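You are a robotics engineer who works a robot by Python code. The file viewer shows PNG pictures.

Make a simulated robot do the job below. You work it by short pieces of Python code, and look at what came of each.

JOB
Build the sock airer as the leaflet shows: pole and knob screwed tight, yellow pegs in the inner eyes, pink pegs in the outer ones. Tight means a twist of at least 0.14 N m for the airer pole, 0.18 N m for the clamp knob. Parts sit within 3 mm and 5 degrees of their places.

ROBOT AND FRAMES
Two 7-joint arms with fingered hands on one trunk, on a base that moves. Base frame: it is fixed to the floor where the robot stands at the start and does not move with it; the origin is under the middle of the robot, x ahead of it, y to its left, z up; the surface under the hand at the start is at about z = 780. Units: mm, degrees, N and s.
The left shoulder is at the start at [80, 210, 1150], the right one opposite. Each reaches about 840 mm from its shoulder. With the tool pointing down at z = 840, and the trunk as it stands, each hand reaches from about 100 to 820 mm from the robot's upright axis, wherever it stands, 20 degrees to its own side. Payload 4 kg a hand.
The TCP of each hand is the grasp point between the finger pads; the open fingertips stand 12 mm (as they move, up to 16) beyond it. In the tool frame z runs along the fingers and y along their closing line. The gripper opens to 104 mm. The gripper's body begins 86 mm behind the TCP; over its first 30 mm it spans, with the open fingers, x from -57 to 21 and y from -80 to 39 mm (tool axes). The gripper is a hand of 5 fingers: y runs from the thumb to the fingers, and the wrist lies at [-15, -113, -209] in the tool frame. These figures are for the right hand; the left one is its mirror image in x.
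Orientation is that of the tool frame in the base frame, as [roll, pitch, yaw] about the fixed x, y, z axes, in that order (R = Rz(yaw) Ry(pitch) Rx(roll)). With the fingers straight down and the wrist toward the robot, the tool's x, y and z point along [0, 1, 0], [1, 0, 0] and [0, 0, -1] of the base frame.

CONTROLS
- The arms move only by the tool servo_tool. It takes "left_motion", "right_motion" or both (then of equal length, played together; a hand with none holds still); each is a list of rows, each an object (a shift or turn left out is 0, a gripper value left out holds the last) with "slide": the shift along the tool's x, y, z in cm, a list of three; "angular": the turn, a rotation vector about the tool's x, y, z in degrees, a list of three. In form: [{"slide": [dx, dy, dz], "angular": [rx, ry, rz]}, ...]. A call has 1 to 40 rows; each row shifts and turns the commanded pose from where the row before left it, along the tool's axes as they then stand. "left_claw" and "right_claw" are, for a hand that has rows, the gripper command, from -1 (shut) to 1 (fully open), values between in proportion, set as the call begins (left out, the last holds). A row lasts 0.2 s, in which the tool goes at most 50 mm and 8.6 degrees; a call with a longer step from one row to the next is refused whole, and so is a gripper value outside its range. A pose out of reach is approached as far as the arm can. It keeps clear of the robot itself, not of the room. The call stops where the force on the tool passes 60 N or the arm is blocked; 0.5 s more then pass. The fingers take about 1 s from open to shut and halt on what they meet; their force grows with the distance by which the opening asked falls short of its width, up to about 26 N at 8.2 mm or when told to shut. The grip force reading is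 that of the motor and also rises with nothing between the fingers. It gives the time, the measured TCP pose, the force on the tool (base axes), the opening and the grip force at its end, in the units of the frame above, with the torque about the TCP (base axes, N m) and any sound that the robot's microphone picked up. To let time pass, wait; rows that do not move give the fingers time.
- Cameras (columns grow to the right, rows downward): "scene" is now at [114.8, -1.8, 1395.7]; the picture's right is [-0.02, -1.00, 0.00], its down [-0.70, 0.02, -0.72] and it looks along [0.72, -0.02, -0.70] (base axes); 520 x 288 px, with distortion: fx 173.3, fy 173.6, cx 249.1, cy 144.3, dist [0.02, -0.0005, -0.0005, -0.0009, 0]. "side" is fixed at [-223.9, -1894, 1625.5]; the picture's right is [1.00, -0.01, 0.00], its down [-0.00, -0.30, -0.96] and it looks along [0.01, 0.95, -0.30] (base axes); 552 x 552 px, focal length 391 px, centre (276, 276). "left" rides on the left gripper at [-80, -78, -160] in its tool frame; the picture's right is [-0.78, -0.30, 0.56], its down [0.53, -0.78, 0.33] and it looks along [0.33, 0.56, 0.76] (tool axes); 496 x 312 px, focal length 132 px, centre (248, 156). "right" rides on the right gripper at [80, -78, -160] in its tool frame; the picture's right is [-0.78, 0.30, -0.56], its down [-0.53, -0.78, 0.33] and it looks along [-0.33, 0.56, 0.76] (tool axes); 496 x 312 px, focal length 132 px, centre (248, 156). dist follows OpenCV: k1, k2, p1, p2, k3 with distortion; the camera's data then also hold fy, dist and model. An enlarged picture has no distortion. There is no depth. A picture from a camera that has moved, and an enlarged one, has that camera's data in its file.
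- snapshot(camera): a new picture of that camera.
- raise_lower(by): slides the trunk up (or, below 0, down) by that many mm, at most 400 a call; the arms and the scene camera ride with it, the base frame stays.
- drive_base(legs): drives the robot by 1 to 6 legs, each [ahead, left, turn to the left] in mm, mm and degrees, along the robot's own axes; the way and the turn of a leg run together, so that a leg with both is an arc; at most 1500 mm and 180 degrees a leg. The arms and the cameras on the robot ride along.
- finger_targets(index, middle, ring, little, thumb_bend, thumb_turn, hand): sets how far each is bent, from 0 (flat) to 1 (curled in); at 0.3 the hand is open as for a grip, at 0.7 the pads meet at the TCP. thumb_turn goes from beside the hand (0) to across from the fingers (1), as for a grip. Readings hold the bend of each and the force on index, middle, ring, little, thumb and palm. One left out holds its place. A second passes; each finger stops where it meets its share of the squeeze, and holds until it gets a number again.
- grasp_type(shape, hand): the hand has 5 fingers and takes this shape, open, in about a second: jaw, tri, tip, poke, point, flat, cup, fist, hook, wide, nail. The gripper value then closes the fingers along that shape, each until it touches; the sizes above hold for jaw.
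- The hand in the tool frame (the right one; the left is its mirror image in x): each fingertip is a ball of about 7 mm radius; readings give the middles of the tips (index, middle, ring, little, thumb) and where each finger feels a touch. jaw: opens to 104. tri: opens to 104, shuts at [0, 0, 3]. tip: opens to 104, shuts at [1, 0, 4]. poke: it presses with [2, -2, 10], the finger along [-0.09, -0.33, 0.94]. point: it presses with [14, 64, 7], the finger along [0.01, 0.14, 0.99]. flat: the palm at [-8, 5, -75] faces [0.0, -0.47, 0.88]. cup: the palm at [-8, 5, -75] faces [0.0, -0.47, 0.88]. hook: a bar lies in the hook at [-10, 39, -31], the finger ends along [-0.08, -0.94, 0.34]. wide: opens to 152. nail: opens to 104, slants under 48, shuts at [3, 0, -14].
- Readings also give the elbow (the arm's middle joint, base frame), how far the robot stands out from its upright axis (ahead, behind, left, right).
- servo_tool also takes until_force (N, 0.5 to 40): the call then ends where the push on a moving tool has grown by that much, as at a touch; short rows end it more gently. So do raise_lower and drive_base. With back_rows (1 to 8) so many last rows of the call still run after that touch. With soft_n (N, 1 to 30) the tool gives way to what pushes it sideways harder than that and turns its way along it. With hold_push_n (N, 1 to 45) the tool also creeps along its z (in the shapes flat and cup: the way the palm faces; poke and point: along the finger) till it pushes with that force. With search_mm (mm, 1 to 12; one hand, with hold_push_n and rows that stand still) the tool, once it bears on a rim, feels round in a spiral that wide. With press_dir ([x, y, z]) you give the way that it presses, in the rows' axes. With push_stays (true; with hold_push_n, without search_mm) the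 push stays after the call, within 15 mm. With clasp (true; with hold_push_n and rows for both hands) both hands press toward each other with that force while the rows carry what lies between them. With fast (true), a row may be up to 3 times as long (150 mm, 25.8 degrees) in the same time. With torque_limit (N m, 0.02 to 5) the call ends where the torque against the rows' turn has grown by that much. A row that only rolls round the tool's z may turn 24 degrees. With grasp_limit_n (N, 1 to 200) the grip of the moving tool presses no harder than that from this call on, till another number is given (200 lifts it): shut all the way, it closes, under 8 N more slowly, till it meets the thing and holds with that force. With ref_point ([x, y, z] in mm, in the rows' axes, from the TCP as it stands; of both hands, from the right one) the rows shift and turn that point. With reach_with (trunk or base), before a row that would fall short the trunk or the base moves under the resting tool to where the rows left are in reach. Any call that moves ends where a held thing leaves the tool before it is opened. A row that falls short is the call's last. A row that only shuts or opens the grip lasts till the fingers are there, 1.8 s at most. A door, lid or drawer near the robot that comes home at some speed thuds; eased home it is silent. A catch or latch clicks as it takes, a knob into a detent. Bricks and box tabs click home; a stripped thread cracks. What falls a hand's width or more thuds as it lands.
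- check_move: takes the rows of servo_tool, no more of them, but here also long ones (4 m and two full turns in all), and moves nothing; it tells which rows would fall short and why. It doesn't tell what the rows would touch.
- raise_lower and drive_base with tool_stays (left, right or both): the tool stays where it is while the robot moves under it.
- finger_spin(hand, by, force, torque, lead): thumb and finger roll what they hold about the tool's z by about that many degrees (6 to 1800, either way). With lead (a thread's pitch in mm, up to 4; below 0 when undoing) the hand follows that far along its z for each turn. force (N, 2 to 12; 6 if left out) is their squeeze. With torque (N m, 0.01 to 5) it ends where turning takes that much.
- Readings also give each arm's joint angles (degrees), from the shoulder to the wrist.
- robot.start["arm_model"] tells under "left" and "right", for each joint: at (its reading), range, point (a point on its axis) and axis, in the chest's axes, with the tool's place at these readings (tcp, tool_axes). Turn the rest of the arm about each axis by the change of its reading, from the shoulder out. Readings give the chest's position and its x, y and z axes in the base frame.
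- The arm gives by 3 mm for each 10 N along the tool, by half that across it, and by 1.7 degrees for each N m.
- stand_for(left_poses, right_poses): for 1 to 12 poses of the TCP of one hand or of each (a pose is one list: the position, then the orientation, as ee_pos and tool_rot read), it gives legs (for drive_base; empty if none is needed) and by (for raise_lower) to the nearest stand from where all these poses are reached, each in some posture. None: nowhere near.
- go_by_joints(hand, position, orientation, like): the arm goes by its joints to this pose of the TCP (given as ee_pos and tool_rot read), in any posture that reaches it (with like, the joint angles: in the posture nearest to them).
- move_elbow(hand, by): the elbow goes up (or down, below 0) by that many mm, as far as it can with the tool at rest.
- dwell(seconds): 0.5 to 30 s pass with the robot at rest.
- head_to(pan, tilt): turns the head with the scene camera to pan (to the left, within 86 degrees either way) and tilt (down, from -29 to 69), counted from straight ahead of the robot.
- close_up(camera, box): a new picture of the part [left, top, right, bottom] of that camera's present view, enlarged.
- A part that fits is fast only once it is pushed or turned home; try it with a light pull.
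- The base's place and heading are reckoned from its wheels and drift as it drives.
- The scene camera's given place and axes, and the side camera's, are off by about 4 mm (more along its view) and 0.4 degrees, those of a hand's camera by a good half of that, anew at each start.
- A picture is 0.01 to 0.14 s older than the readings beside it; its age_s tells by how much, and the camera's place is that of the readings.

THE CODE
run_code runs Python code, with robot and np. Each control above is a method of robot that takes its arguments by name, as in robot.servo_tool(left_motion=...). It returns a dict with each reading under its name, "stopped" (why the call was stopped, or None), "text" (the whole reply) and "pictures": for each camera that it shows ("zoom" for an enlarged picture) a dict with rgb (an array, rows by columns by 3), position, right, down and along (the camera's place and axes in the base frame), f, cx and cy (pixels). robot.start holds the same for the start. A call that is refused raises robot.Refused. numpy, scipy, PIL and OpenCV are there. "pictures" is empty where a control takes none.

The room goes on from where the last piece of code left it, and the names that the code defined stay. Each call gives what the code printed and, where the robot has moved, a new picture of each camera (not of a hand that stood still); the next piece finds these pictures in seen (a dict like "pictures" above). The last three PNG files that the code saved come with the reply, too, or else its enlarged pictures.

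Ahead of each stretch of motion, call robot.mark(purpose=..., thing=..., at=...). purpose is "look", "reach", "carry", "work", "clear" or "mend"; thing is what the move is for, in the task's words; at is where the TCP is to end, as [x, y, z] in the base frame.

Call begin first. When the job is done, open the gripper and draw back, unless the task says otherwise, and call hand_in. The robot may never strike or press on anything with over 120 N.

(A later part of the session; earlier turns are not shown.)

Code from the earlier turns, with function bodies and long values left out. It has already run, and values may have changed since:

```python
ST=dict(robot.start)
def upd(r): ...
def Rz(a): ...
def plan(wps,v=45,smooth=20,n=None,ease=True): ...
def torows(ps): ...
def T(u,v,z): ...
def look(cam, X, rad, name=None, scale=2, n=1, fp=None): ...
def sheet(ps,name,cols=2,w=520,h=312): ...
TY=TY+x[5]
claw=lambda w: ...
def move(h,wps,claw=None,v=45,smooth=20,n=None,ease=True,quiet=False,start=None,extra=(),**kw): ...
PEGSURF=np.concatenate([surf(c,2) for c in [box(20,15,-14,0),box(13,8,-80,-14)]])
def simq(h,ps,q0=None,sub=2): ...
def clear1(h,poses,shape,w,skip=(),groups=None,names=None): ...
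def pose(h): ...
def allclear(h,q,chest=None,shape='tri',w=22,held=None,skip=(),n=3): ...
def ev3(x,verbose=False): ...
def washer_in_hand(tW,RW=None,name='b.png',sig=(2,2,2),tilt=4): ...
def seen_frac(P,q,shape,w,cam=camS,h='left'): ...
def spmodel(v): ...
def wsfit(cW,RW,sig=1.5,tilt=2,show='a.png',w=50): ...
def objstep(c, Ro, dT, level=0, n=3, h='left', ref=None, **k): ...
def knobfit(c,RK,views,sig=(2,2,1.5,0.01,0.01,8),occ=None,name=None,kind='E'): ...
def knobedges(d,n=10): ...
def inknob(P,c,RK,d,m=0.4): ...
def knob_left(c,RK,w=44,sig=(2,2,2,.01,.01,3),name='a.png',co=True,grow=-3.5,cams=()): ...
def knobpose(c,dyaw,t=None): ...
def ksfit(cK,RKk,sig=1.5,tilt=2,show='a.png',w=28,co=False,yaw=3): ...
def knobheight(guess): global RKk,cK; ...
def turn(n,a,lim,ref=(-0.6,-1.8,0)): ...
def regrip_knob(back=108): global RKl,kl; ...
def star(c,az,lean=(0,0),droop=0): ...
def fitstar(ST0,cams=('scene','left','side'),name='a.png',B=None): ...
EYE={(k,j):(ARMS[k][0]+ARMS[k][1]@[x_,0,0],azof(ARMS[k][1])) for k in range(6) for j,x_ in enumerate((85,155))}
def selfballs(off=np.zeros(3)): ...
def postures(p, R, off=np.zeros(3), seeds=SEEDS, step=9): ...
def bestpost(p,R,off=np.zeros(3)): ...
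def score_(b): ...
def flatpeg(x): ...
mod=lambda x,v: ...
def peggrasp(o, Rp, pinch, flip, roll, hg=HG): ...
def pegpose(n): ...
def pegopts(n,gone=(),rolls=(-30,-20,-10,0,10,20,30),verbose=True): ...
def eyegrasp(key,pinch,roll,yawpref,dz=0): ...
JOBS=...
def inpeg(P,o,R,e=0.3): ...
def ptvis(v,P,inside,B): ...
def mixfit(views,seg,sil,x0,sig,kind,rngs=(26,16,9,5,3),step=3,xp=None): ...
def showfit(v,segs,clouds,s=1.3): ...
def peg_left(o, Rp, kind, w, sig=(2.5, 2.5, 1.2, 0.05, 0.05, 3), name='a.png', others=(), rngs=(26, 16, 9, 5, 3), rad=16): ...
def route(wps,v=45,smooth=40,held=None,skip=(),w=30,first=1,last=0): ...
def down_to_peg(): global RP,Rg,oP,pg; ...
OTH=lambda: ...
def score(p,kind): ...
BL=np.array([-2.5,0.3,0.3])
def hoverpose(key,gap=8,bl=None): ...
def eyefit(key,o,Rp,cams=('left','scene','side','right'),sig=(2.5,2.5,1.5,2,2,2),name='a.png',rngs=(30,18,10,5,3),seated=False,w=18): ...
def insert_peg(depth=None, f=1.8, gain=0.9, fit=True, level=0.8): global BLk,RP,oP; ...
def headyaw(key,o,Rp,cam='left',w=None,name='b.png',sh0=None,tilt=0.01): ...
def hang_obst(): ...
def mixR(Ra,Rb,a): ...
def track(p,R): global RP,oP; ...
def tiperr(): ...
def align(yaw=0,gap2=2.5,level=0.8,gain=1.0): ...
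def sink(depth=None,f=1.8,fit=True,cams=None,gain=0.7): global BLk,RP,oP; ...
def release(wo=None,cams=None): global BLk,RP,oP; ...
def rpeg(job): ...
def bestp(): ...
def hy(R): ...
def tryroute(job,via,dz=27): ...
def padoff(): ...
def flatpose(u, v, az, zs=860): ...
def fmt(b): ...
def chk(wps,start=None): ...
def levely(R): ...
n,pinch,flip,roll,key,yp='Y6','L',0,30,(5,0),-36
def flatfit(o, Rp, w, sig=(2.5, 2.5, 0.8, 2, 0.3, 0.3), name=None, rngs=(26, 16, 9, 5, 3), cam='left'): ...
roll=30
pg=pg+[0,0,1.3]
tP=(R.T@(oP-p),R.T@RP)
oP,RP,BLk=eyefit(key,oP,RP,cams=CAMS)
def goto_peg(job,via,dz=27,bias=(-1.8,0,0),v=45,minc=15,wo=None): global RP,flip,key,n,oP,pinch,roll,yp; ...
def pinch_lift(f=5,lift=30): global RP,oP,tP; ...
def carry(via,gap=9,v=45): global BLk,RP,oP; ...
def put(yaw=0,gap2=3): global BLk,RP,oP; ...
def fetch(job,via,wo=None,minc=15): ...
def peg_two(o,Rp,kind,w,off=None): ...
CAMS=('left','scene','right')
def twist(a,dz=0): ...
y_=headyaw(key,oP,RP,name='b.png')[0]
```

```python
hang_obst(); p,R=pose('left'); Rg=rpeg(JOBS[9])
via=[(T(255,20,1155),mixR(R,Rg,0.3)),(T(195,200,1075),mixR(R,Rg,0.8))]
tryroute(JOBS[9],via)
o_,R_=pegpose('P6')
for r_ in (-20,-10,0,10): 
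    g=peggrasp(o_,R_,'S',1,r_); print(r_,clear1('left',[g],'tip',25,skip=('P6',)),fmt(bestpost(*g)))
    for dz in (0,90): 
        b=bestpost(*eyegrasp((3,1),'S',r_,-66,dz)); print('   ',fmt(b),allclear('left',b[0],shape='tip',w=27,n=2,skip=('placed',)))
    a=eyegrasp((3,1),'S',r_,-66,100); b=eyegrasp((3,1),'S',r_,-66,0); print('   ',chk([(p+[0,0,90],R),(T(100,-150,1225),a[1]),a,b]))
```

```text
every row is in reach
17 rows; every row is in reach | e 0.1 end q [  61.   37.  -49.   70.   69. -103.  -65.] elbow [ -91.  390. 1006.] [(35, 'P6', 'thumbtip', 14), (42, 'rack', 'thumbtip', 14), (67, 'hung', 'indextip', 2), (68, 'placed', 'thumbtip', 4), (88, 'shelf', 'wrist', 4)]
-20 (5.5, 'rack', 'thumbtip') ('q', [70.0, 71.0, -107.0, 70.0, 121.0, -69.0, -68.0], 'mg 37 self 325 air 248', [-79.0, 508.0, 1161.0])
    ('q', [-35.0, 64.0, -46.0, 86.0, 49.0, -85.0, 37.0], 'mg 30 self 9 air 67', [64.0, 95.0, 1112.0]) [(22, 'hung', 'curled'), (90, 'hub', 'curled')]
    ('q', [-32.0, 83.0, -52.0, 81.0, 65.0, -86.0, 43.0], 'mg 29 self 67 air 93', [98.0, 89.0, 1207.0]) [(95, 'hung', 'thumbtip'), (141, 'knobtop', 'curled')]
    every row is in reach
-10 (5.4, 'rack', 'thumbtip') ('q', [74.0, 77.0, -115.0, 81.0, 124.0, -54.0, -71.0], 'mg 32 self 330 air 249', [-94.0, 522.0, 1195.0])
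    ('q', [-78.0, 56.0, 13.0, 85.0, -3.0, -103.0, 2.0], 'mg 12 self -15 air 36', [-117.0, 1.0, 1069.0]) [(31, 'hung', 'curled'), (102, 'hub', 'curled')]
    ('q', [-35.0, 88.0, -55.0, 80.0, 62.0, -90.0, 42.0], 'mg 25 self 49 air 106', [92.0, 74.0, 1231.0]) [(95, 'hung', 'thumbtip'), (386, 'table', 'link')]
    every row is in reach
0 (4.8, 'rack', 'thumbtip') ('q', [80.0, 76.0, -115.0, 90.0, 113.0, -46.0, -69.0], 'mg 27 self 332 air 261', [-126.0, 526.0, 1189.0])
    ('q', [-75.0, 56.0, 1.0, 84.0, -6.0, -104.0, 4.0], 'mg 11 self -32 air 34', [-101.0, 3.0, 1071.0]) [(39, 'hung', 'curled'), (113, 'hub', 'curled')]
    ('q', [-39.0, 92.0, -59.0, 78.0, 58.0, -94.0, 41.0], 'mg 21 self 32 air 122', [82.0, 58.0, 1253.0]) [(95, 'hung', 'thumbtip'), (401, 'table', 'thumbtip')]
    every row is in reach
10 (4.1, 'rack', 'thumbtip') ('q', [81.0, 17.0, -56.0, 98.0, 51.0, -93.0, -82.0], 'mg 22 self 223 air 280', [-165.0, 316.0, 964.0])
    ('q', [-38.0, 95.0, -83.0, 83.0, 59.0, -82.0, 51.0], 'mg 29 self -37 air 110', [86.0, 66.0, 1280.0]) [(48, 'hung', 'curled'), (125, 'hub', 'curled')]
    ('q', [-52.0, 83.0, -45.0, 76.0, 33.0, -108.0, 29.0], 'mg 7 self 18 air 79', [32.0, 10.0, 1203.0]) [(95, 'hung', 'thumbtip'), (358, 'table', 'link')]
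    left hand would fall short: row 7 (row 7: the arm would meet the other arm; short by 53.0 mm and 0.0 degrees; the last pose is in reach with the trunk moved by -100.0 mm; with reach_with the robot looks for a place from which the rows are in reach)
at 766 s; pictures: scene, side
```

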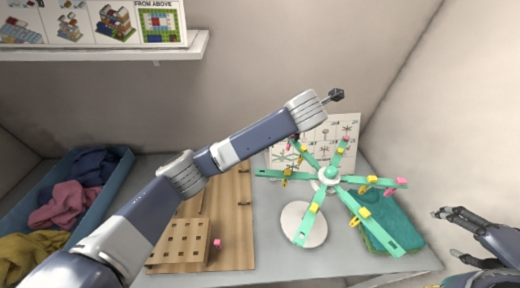

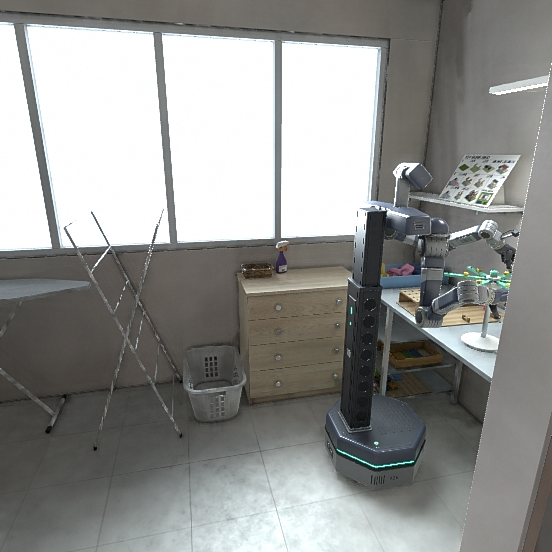

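```python
goto_peg(JOBS[9],via,wo=34.5)
```

```text
17 rows; every row is in reach | e 0.1 end q [  61.   38.  -48.   74.   70. -106.  -61.] elbow [ -90.  395. 1010.] [(30, 'P6', 'thumbtip', 15), (34, 'rack', 'thumbtip', 15), (64, 'hung', 'indextip', 2), (66, 'placed', 'thumbtip', 4), (85, 'rails', 'indextip', 15)]
17 rows; err [ 1.06  0.09 -0.51] [-0.04  0.22 -0.3 ]
left t 770.5 pos [690.1, 262.1, 889.2] rot [-179.9, 20.2, 35.6] F [0.2, 0.4, -0.3] T [0.02, 0.01, -0.03] open 35.2 grip 0.0 ff [0.0, 0.0, 0.0, 0.1, 0.1, 0.0] q [66.0, 42.5, -58.7, 73.7, 77.3, -101.4, -60.2] elbow [414.2, 313.6, 1027.7] stopped None
  > left joints allow a turn about the tool's z of: [110.0, -120.0]
[-0.4, 23.9, 3.7] [0.0, -25.4, 3.5] None
peg: pad point in tool [ 7.2  -0.58 28.81] top [166.24 318.02 865.86] az 25.5 lean [-0. -0.] {'left': 130} 0.4 [0.3  0.3  0.95 0.05 0.05 1.42]
at 770 s; pictures: scene, left, side, a.png
```

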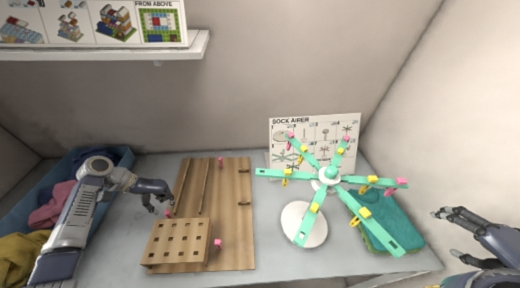

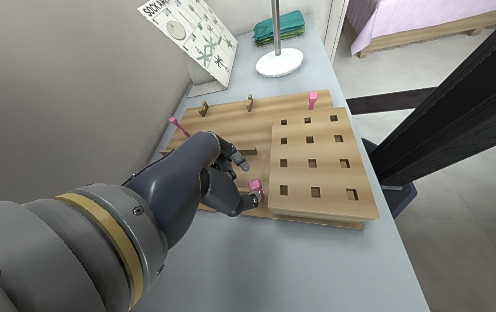

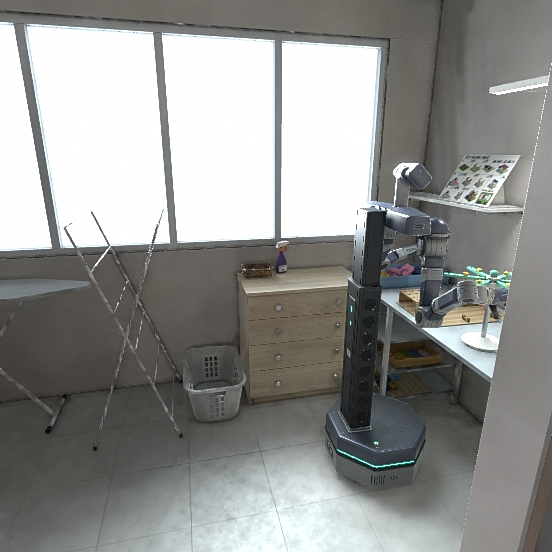

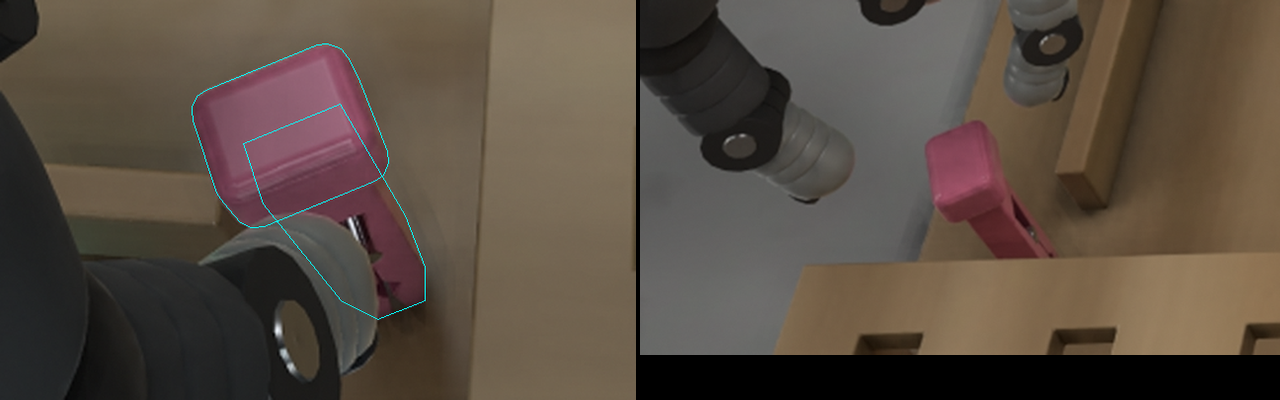

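```python
def down_to_peg(wo=None):
    global oP,RP,pg,Rg
    pg,Rg=peggrasp(oP,RP,pinch,flip,roll); pg=pg+Rg[:,1]*-0.3; p,R=pose('left'); d=pg-p
    seq=[(p,R)]+[(p+np.r_[d[:2]*a,d[2]*b],Rg) for a,b in ((0.6,0.12),(1,0.4),(1,0.75),(1,1))]
    kw={'left_claw':claw(wo)} if wo else {}
    r=upd(robot.servo_tool(left_motion=torows(seq),**kw)); print(r['left_fingertips'][0],r['left_fingertips'][4],r['left_opening'],r.get('left_touch'),r['stopped'],r.get('heard'))
    oP,RP,im=peg_left(oP,RP,n[0],ST['left_opening'],sig=(1.5,1.5,1,.05,.05,1),name=None,others=OTH())
    sheet([im,look('scene',oP,30,n=2)],'a.png',2,640,400)
down_to_peg(wo=27); print(padoff())
```

```text
[-1.0, 20.5, 4.0] [0.0, -21.0, 3.1] 25.8 None None None
peg: pad point in tool [-0.07 -0.89  3.04] top [165.69 318.3  865.63] az 25.4 lean [-0. -0.] {'left': 132} 0.31 [0.3  0.27 0.76 0.05 0.05 0.83]
[-0.07  0.01 -0.46]
at 772 s; pictures: scene, left, side, a.png
```

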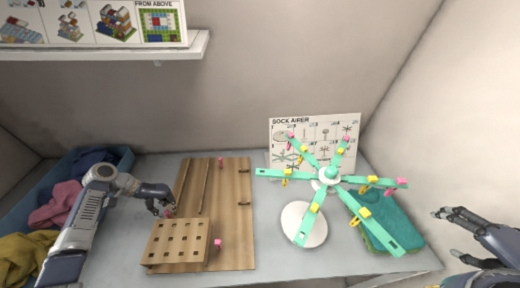

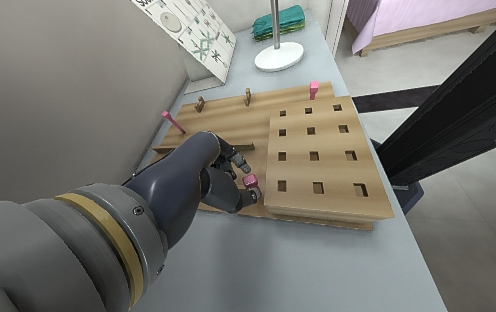

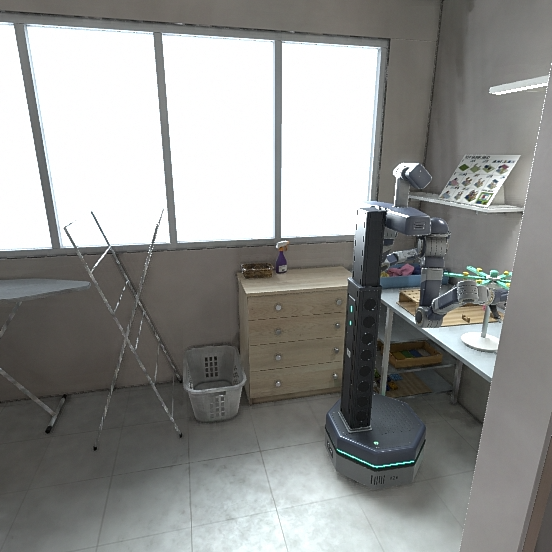

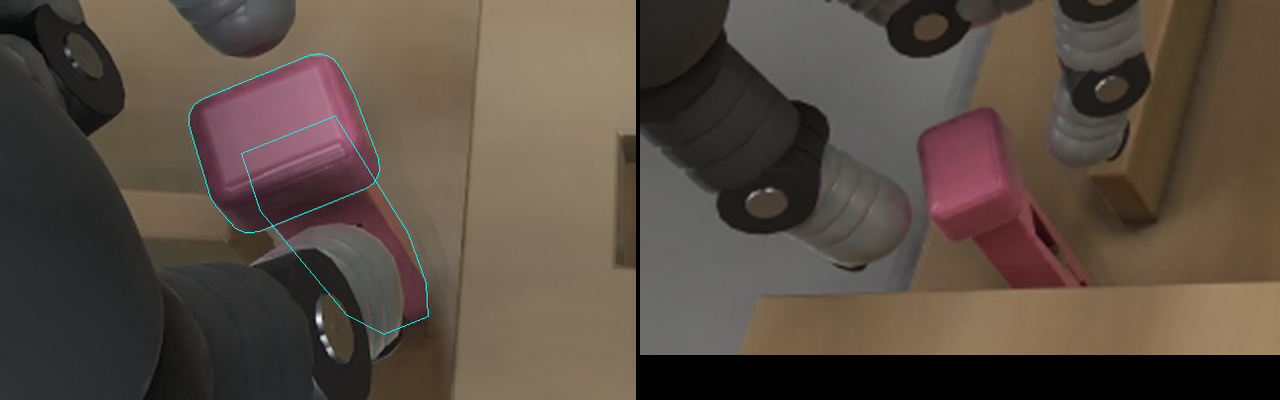

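```python
TWO=False; pinch_lift()
p,R=pose('left'); hp=hoverpose(key,9); Rh=hp[1]
via=[(p+[0,0,90],R),(T(120,170,1110),Rh),(T(65,20,1212),Rh),(T(10,-180,1222),Rh)]
wps=via+[(hp[0]+[0,0,16],hp[1]),hp,(hp[0]-[0,0,75],hp[1])]
route(wps,held=PEGSURF@tP[1].T+tP[0],w=14,last=4)
ps=plan([pose('left')]+wps,v=45,smooth=40); o=simq('left',ps,sub=1)
for a in o[8:]: print(np.round(a[0]),np.round(a[2]),[c for c in allclear('left',a[0],shape='tip',w=14,n=8) if c[2] in('link','wrist','camera')][:2])
```

```text
0 [4.8, 0.0, 0.1, 0.1, 4.7, 0.1] 10.2 [-1.0, 10.9, 3.5] [0.5, -15.0, 3.1] [[-1.2, 6.4, 4.0], None, None, None, [0.3, -8.8, 3.1]] None
[4.7, 0.1, 0.1, 0.1, 4.7, 0.1] 9.3 [-1.0, 10.9, 3.5] [0.5, -15.0, 3.1] None
peg: pad point in tool [-0.47 -1.33  3.4 ] top [164.2  319.32 894.46] az 23.7 lean [-0.61 -0.41] {'left': 124} 0.23 [0.28 0.26 0.65 0.31 0.26 1.56]
21 rows; every row is in reach | e 0.0 end q [-23.  83. -74.  87.  68. -65.  52.] elbow [ 119.  136. 1214.] [(12, 'rack', 'held', 1), (37, 'hung', 'held', 14), (44, 'placed', 'held', 13), (57, 'rails', 'held', 1), (80, 'table', 'held', 1)]
[  42.   65.  -46.  112.  100. -101.    8.] [  28.  422. 1114.] [(269, 'table', 'link'), (355, 'wall', 'wrist')]
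[ 36.  70. -45. 113. 100. -98.  17.] [  57.  408. 1139.] [(294, 'table', 'link'), (369, 'wall', 'wrist')]
[ 29.  76. -45. 113. 100. -95.  25.] [  84.  386. 1167.] [(322, 'table', 'link'), (384, 'wall', 'wrist')]
[ 22.  81. -46. 111.  98. -92.  31.] [ 106.  357. 1192.] [(347, 'table', 'link'), (368, 'wall', 'link')]
[ 15.  84. -49. 109.  95. -89.  37.] [ 123.  324. 1211.] [(353, 'wall', 'link'), (366, 'table', 'link')]
[  7.  87. -52. 106.  91. -86.  41.] [ 134.  288. 1228.] [(344, 'wall', 'link'), (383, 'table', 'link')]
[ -0.  90. -55. 102.  88. -83.  45.] [ 139.  249. 1243.] [(340, 'wall', 'link'), (398, 'table', 'link')]
[ -8.  92. -58.  97.  85. -81.  47.] [ 138.  211. 1255.] [(343, 'wall', 'link'), (410, 'table', 'link')]
[-15.  93. -62.  91.  81. -78.  49.] [ 133.  174. 1261.] [(350, 'wall', 'link'), (416, 'table', 'link')]
[-21.  92. -66.  87.  78. -74.  50.] [ 124.  142. 1259.] [(360, 'wall', 'link')]
[-24.  89. -70.  86.  73. -70.  51.] [ 120.  131. 1240.] [(365, 'wall', 'link')]
[-23.  85. -73.  87.  70. -67.  51.] [ 120.  134. 1222.] [(365, 'wall', 'link')]
[-23.  83. -74.  87.  68. -65.  52.] [ 119.  136. 1214.] [(365, 'wall', 'link')]
at 774 s; pictures: scene, left, side, a.png
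```

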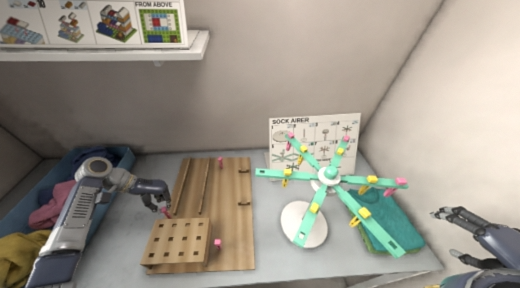

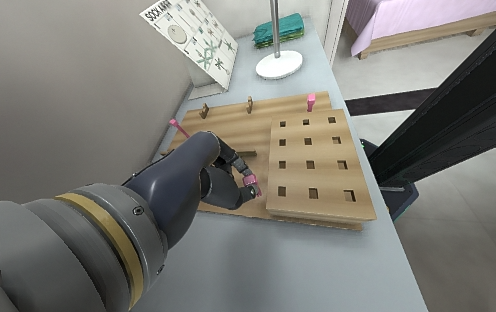

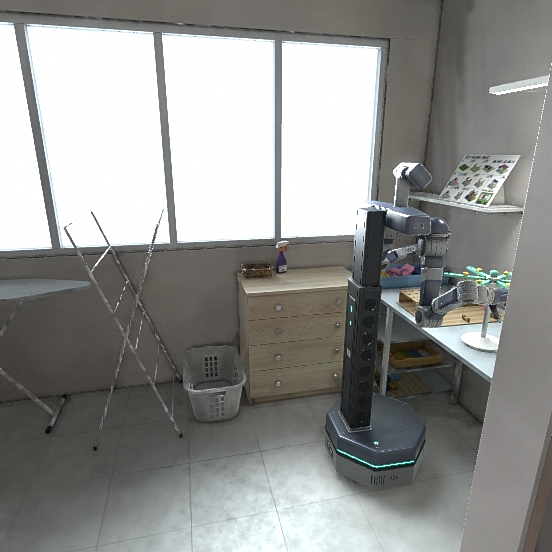

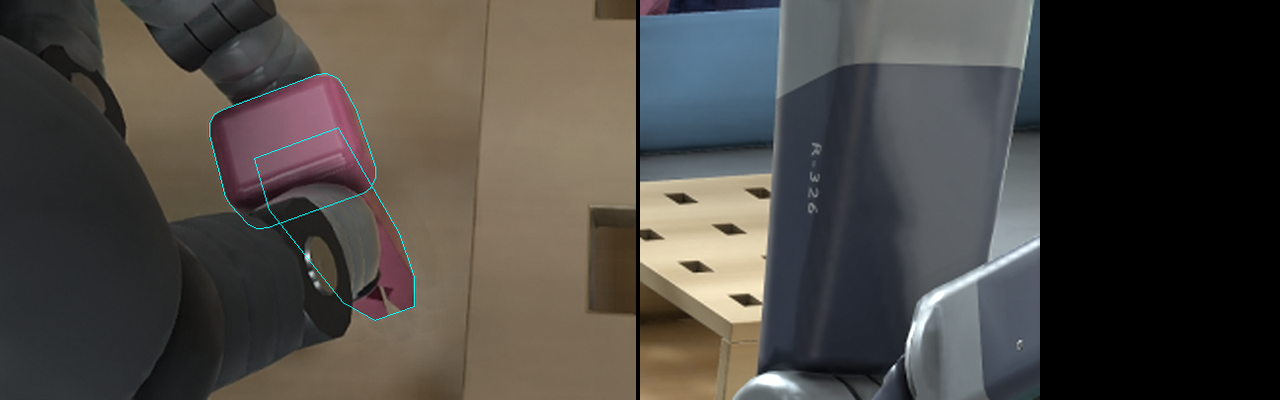

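```python
def carry(via,gap=9,v=45,minc=10):
    global oP,RP,BLk
    hp=hoverpose(key,gap); wps=via+[(hp[0]+[0,0,16],hp[1]),hp]
    ok,c=route(wps,held=PEGSURF@tP[1].T+tP[0],w=20,last=2,v=v); assert ok and c>minc
    r=move('left',wps,v=v,smooth=40); assert not r['stopped']; print(r['left_fingertips'][0],r['left_fingertips'][4],r.get('heard'))
    p,R=pose('left'); oP,RP,BLk=eyefit(key,p+R@tP[0]-BL,R@tP[1],cams=CAMS); print('BLk',BLk)
via[0]=(p+Rz(TY)@[6,0,90],R); CAMS=('left','scene','side','right'); carry(via); yw=headyaw(key,oP,RP,name=None)[0]
```

```text
20 rows; every row is in reach | e 0.0 end q [-25.  92. -68.  83.  76. -72.  50.] elbow [ 118.  124. 1256.] [(14, 'rack', 'held', 1), (35, 'placed', 'held', 17), (40, 'hung', 'held', 14), (54, 'rails', 'held', 1), (79, 'table', 'held', 1)]
20 rows; err [ 1.17 -1.32 -0.33] [0.21 0.37 0.05]
left t 778.9 pos [606.5, -357.1, 1180.8] rot [179.8, 20.7, 35.0] F [0.6, 0.6, 0.4] T [-0.03, 0.02, 0.0] open 9.3 grip 4.7 ff [4.8, 0.0, 0.0, 0.1, 4.7, 0.0] q [-23.3, 96.9, -73.7, 83.1, 81.8, -67.1, 51.2] elbow [673.2, 69.5, 1283.3] stopped None
  > left joints allow a turn about the tool's z of: [110.0, -30.0]
[-1.0, 10.9, 3.5] [-0.3, -14.4, 3.1] None
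tip-eye (out,left,up) [-0.63  0.16  7.58] top-eye [-0.82  1.6  87.3 ] axis at eye [-0.61  0.03] lean [-0.14  1.03] yaw -0.6
   {'left': 173, 'scene': 233, 'right': 300} {'left': 130, 'scene': 138, 'right': 104} 0.41 sd [0.25 0.24 0.17 0.28 0.18 0.83] shifts [ 0.52 -0.89  0.6   0.65 -0.5   0.54  1.44  0.47  2.4 ]
BLk [-1.98 -0.59  0.9 ]
left (3, 1) yaw 1.0 top-eye [-0.82  1.5  87.34] {'left': 13} {'left': 192} 0.63 sd 0.28
at 779 s; pictures: scene, left, side, a.png
```

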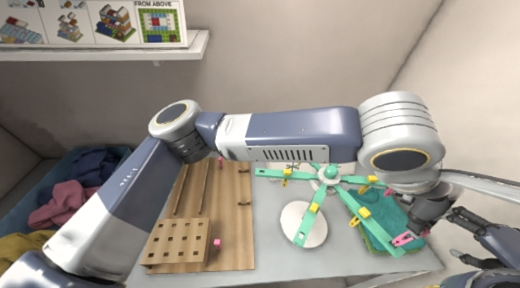

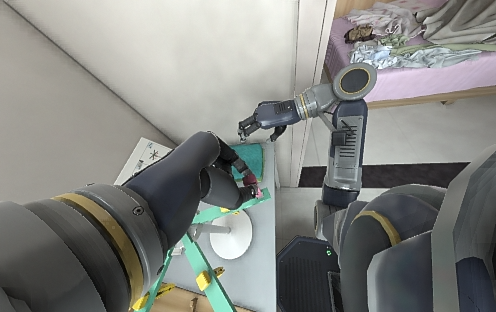

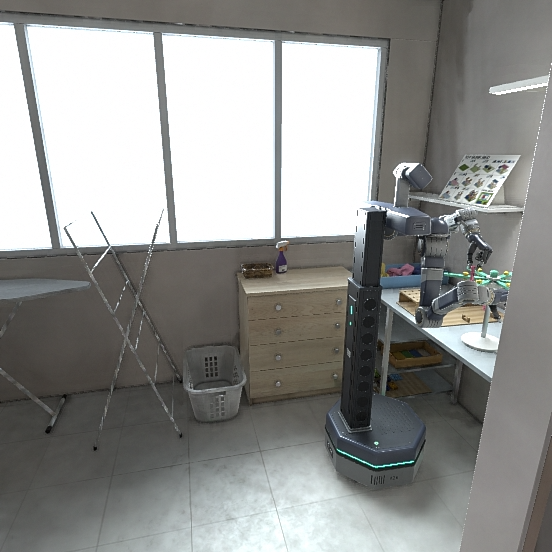

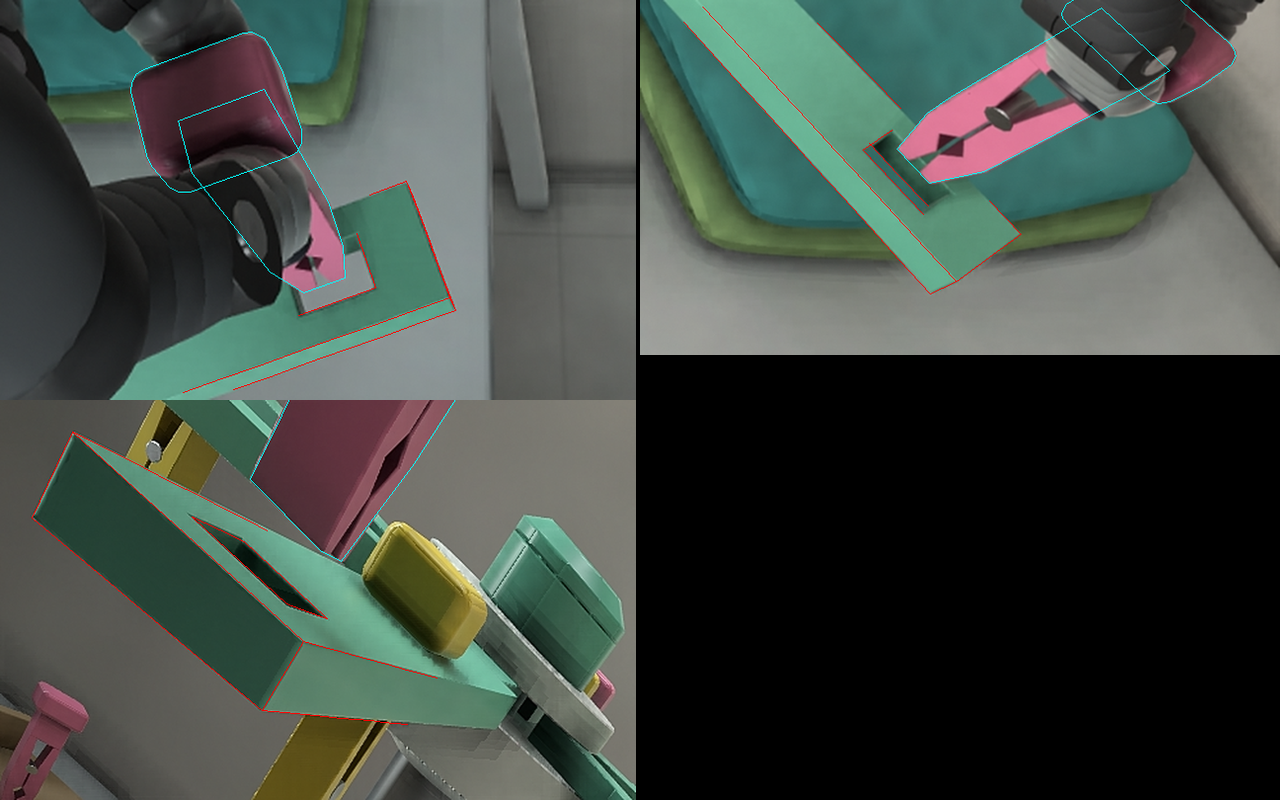

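```python
put(0)
```

```text
17 rows; sank 74.0 of 74.1 side err [0.41 0.52] None [-0.4, -1.1, 2.0] [6.3, 0.0, 0.0, 0.0, 5.2, 0.0] [[0.1, 7.4, 4.5], None, None, None, [-1.0, -8.1, 3.0]] None
tip-eye (out,left,up) [  0.78  -1.6  -65.22] top-eye [-0.69  0.1  14.48] axis at eye [-0.42 -0.21] lean [-1.05  1.23] yaw 0.0
   {'left': 113, 'scene': 111, 'right': 143} {'left': 150, 'scene': 109, 'right': 153} 0.44 sd [0.19 0.18 0.23 0.22 0.19 0.81] shifts [ 0.03 -0.19  0.52  0.37  0.34 -0.08  0.51  0.57  1.68]
left (3, 1) yaw 1.8 top-eye [-0.8   0.14 14.44] {'left': 84} {'left': 213} 0.85 sd 0.30
1.8147090213599313
at 783 s; pictures: scene, left, side, a.png
```

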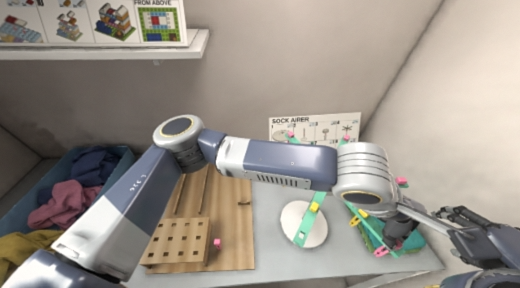

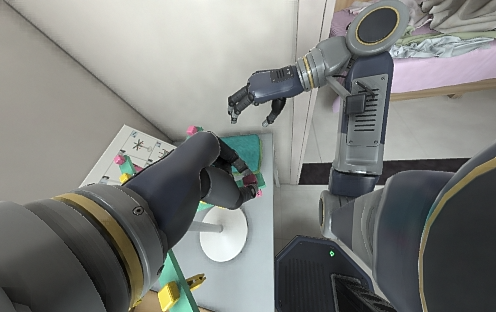

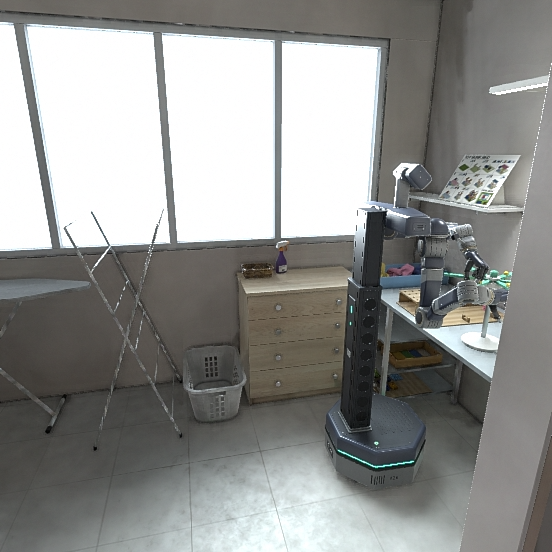

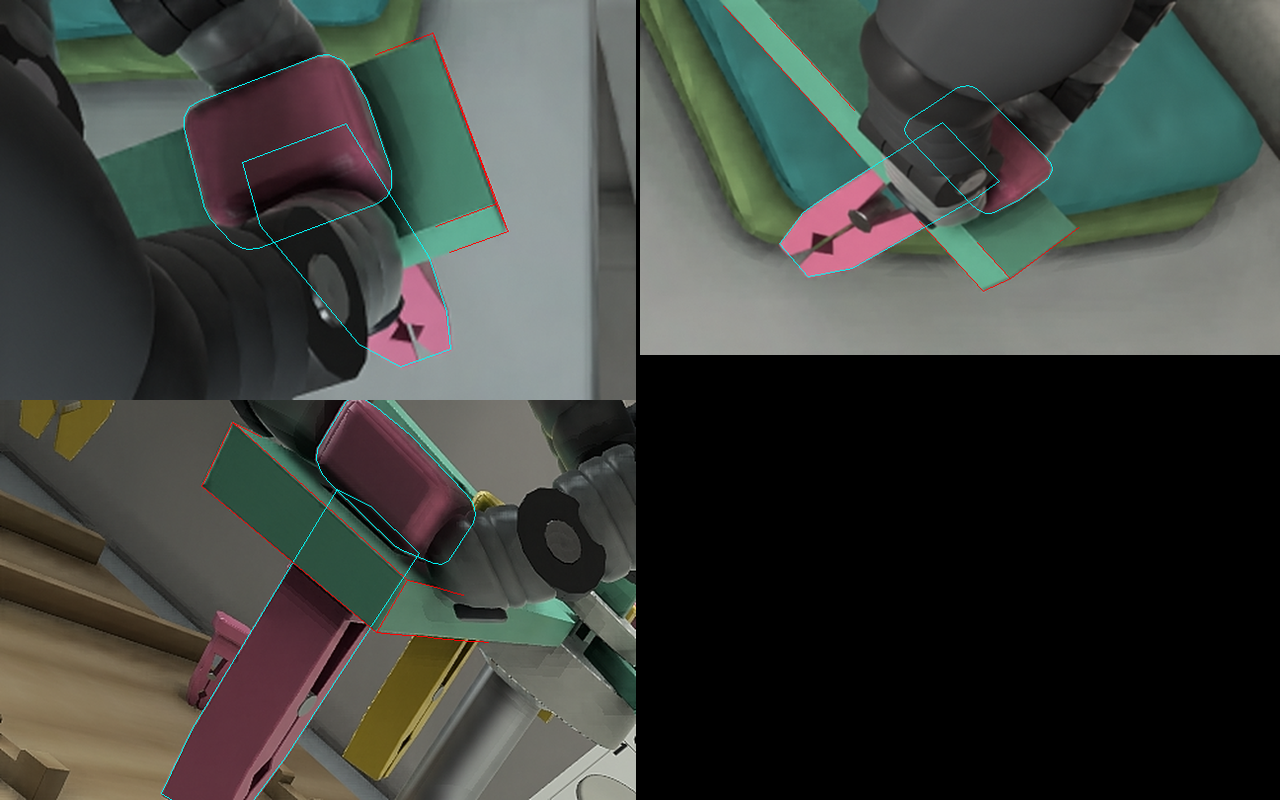

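```python
release(wo=33); headyaw(key,oP,RP,name=None)
hang_obst(); p,R=pose('left'); Rg=rpeg(JOBS[10])
via=[(T(40,-150,1168),R),(T(150,40,1150),mixR(R,Rg,0.5)),(T(290,115,1010),None)]
tryroute(JOBS[10],via); print(ST['left_opening'])
o_,R_=pegpose('P5')
for r_ in (-22,-14,-5): 
    g=peggrasp(o_,R_,'L',1,r_); b=bestpost(*g); print(r_,clear1('left',[g],'tip',35,skip=('P5',)),fmt(b),allclear('left',b[0],shape='tip',w=33,n=3,skip=('P5',)))
    for dz in (0,90): 
        b=bestpost(*eyegrasp((2,1),'L',r_,-36,dz)); print('   ',fmt(b),allclear('left',b[0],shape='tip',w=33,n=2,skip=('placed',)))
    a=eyegrasp((2,1),'L',r_,-36,100); b=eyegrasp((2,1),'L',r_,-36,0); print('   ',chk([(p+[0,0,110],R),a,b]))
```

```text
32.4 [0.0, 0.0, 0.0, 0.0, 0.0, 0.0] None
tip-eye (out,left,up) [ -0.5   -0.6  -65.65] top-eye [-0.53 -0.72 14.09] axis at eye [-0.52 -0.7 ] lean [-0.02 -0.09] yaw -0.6
   {'left': 128, 'scene': 93, 'right': 148} {'left': 156, 'scene': 91, 'right': 199} 0.43 sd [0.16 0.15 0.22 0.18 0.21 0.75] shifts [ 0.36 -0.53  0.57  0.51  0.01  0.2   0.52  0.33  2.55]
left (3, 1) yaw -0.1 top-eye [-0.63 -0.7  14.12] {'left': 101} {'left': 350} 0.46 sd 0.18
every row is in reach
20 rows; every row is in reach | e 0.2 end q [ 18.  64. -65.  26.  97. -55. -36.] elbow [  87.  332. 1111.] [(34, 'P5', 'indextip', 17), (37, 'placed', 'indextip', 9), (42, 'hung', 'indextip', 2), (56, 'wall', 'curled', 17), (76, 'shelf', 'wrist', 11)]
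32.4
-22 (57.3, 'wall', '') ('q', [13.0, 58.0, -30.0, 26.0, 66.0, -62.0, -37.0], 'mg 24 self 233 air 212', [78.0, 296.0, 1079.0]) [(49, 'wall', 'curled'), (61, 'rails', 'thumbtip'), (68, 'table', 'thumbtip')]
    ('q', [-13.0, 51.0, -47.0, 128.0, 38.0, -110.0, 65.0], 'mg 5 self 6 air 103', [61.0, 198.0, 1051.0]) [(25, 'hung', 'index'), (109, 'hub', 'index')]
    ('q', [12.0, 111.0, -65.0, 121.0, 86.0, -73.0, 89.0], 'mg 13 self 37 air 129', [114.0, 309.0, 1349.0]) [(83, 'hung', 'indextip'), (148, 'knobtop', 'indextip')]
    every row is in reach
-14 (61.1, 'rails', 'thumbtip') ('q', [14.0, 55.0, -35.0, 37.0, 58.0, -59.0, -30.0], 'mg 35 self 235 air 197', [65.0, 301.0, 1064.0]) [(55, 'wall', 'curled'), (61, 'rails', 'thumbtip'), (68, 'table', 'thumbtip')]
    ('q', [4.0, 120.0, -90.0, 125.0, 75.0, -60.0, 102.0], 'mg 4 self -9 air 105', [97.0, 271.0, 1403.0]) [(25, 'hung', 'index'), (109, 'hub', 'index')]
    ('q', [7.0, 117.0, -67.0, 118.0, 89.0, -78.0, 88.0], 'mg 7 self 15 air 136', [108.0, 283.0, 1379.0]) [(83, 'hung', 'indextip'), (148, 'knobtop', 'indextip')]
    every row is in reach
-5 (61.1, 'rails', 'thumbtip') ('q', [15.0, 52.0, -40.0, 46.0, 49.0, -57.0, -23.0], 'mg 44 self 237 air 178', [55.0, 305.0, 1053.0]) [(62, 'rails', 'thumbtip'), (62, 'wall', 'curled'), (68, 'table', 'thumbtip')]
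    ('q', [-16.0, 72.0, -62.0, 122.0, 46.0, -115.0, 77.0], 'mg 0 self -28 air 107', [117.0, 173.0, 1151.0]) [(25, 'hung', 'index'), (109, 'hub', 'index')]
    ('q', [-15.0, 94.0, -55.0, 114.0, 68.0, -115.0, 81.0], 'mg 0 self -2 air 128', [134.0, 170.0, 1259.0]) [(83, 'hung', 'indextip'), (148, 'knobtop', 'indextip')]
    every row is in reach
at 784 s; pictures: scene, left, side, a.png
```

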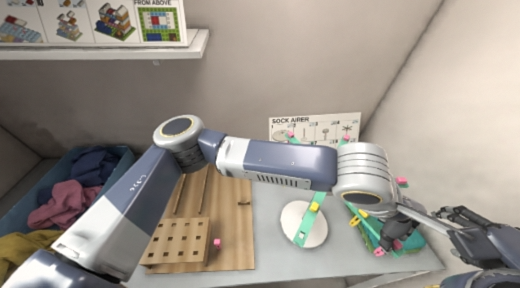

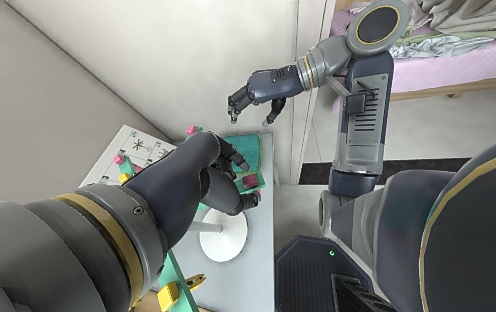

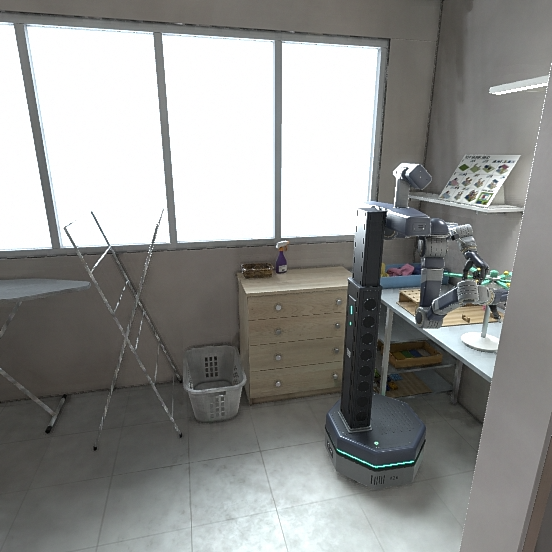

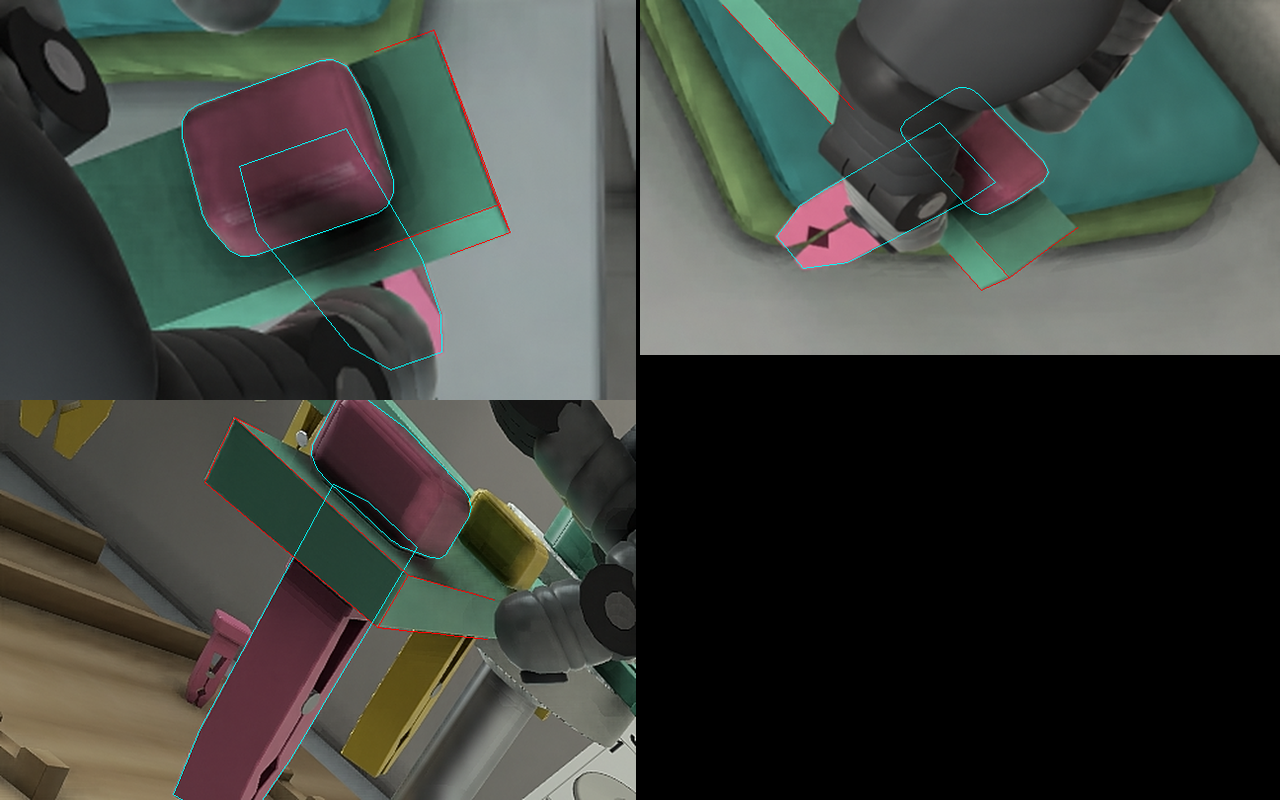

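```python
fetch(JOBS[10],via)
```

```text
20 rows; every row is in reach | e 0.2 end q [ 21.  65. -67.  32.  95. -56. -30.] elbow [  84.  346. 1118.] [(28, 'P5', 'indextip', 18), (35, 'placed', 'indextip', 9), (40, 'hung', 'indextip', 2), (55, 'wall', 'curled', 18), (77, 'shelf', 'wrist', 11)]
20 rows; err [ 1.65 -2.64 -0.42] [-0.2  -0.22 -0.1 ]
left t 789.4 pos [972.2, 133.6, 889.7] rot [179.7, 22.1, 68.2] F [0.1, -0.1, 0.8] T [0.0, 0.03, 0.01] open 32.0 grip 0.1 ff [0.0, 0.1, 0.0, 0.1, 0.0, 0.0] q [20.5, 64.4, -64.9, 31.4, 94.2, -56.1, -30.7] elbow [599.9, 268.6, 1115.1] stopped None
  > left joints allow a turn about the tool's z of: [20.0, -100.0]
[-0.6, 23.9, 4.6] [-0.2, -25.3, 2.4] None
peg: pad point in tool [ 9.66 -3.54 27.91] top [421.98 143.74 865.73] az 149.6 lean [ 0. -0.] {'left': 132} 0.27 [0.39 0.13 0.93 0.05 0.05 0.91]
hover offset [ -3.73  -0.19 -29.51]
[-0.6, 23.9, 4.6] [-0.2, -25.3, 2.4] 32.0 None None None
peg: pad point in tool [ 0.42 -0.17  4.16] top [422.01 144.49 866.16] az 149.6 lean [ 0. -0.] {'left': 162} 0.34 [0.38 0.1  0.76 0.05 0.05 0.64]
pad off [0.42 0.73 0.66]
at 791 s; pictures: scene, left, side, a.png
```

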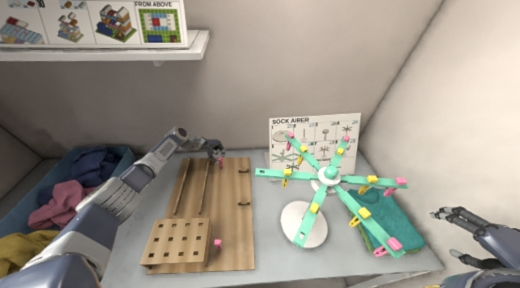

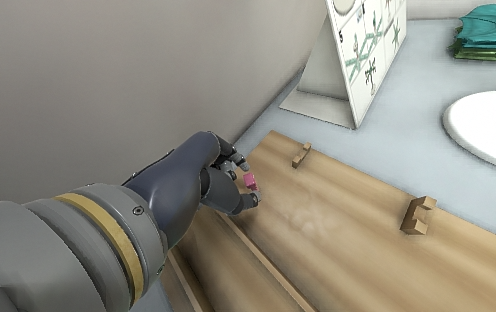

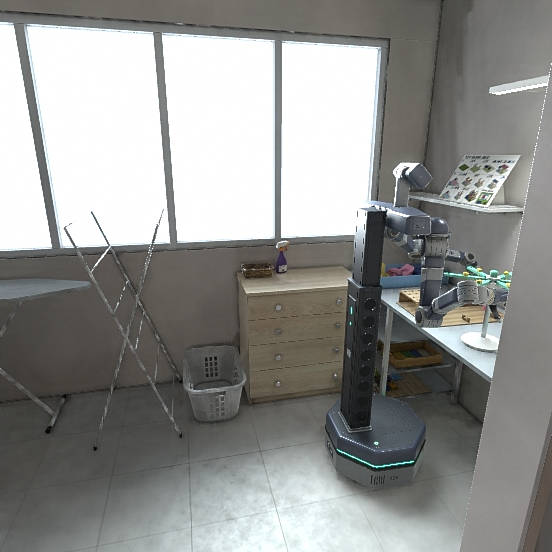

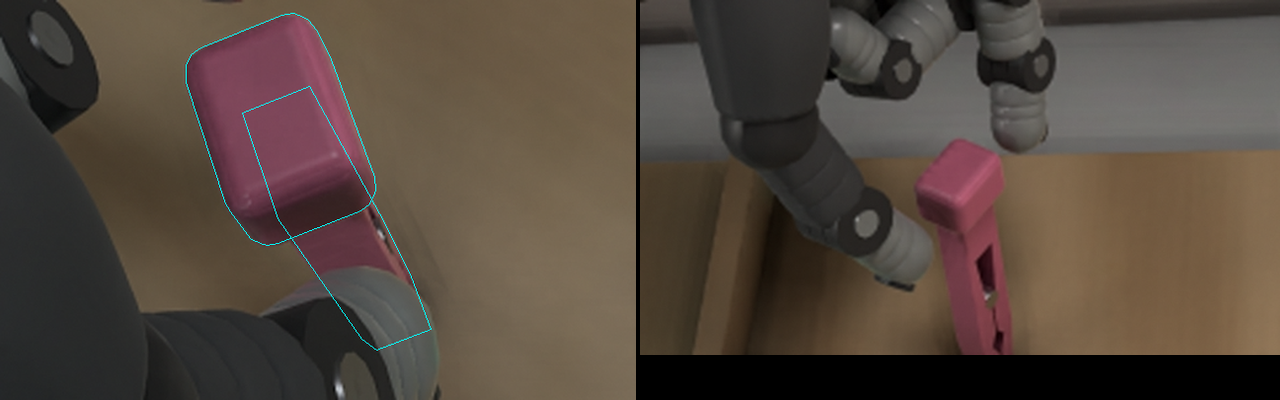

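```python
TWO=True; pinch_lift()
p,R=pose('left'); hp=hoverpose(key,9); Rh=hp[1]
via=[(p+Rz(TY)@[-15,0,55],R),(T(240,120,1020),Rh),(T(110,55,1130),Rh),(T(45,-25,1205),Rh)]
wps=via+[(hp[0]+[0,0,16],hp[1]),hp,(hp[0]-[0,0,75],hp[1])]
route(wps,held=PEGSURF@tP[1].T+tP[0],w=20,last=4)
ps=plan([pose('left')]+wps,v=45,smooth=40); o=simq('left',ps,sub=1)
for a in o[8:]: print(np.round(a[0]),np.round(a[2]),round(a[1],1))
```

```text
0 [4.9, 0.0, 0.1, 0.1, 5.0, 0.0] 14.3 [-1.0, 13.1, 4.3] [-0.3, -18.3, 2.9] [[-1.1, 8.0, 3.7], None, None, None, [0.1, -11.6, 2.5]] None
[4.9, 0.1, 0.1, 0.0, 4.9, 0.0] 14.2 [-1.0, 13.1, 4.3] [-0.3, -18.3, 2.9] None
peg: pad point in tool [ 0.18 -2.67  4.6 ] az 148.2 lean [-1.31  0.69] {'left': 122, 'scene': 132} 0.31 [0.37 0.13 0.71 0.26 0.3  1.18] shift [0.7  0.09 0.3 ]
17 rows; every row is in reach | e 0.1 end q [  8.  98. -81. 127.  66. -72.  97.] elbow [ 134.  294. 1290.] [(51, 'placed', 'indextip', 9), (74, 'wall', 'curled', 1), (75, 'rails', 'held', 1), (76, 'table', 'held', 1), (85, 'hung', 'held', 12)]
[ 50.  75. -71. 118.  83. -73.  37.] [  13.  466. 1169.] 0.1
[ 46.  80. -67. 123.  85. -75.  47.] [  32.  459. 1191.] 0.1
[ 40.  86. -62. 125.  87. -78.  57.] [  58.  440. 1221.] 0.1
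[ 33.  92. -59. 125.  89. -79.  67.] [  85.  410. 1256.] 0.0
[ 24.  99. -58. 124.  89. -80.  77.] [ 107.  371. 1290.] 0.0
[ 15. 104. -62. 122.  86. -79.  86.] [ 122.  325. 1315.] 0.0
[  9. 103. -71. 124.  77. -76.  93.] [ 129.  299. 1312.] 0.0
[  8.  99. -78. 126.  70. -73.  96.] [ 133.  295. 1298.] 0.0
[  8.  98. -81. 127.  66. -72.  97.] [ 134.  294. 1290.] 0.0
at 793 s; pictures: scene, left, side, a.png
```

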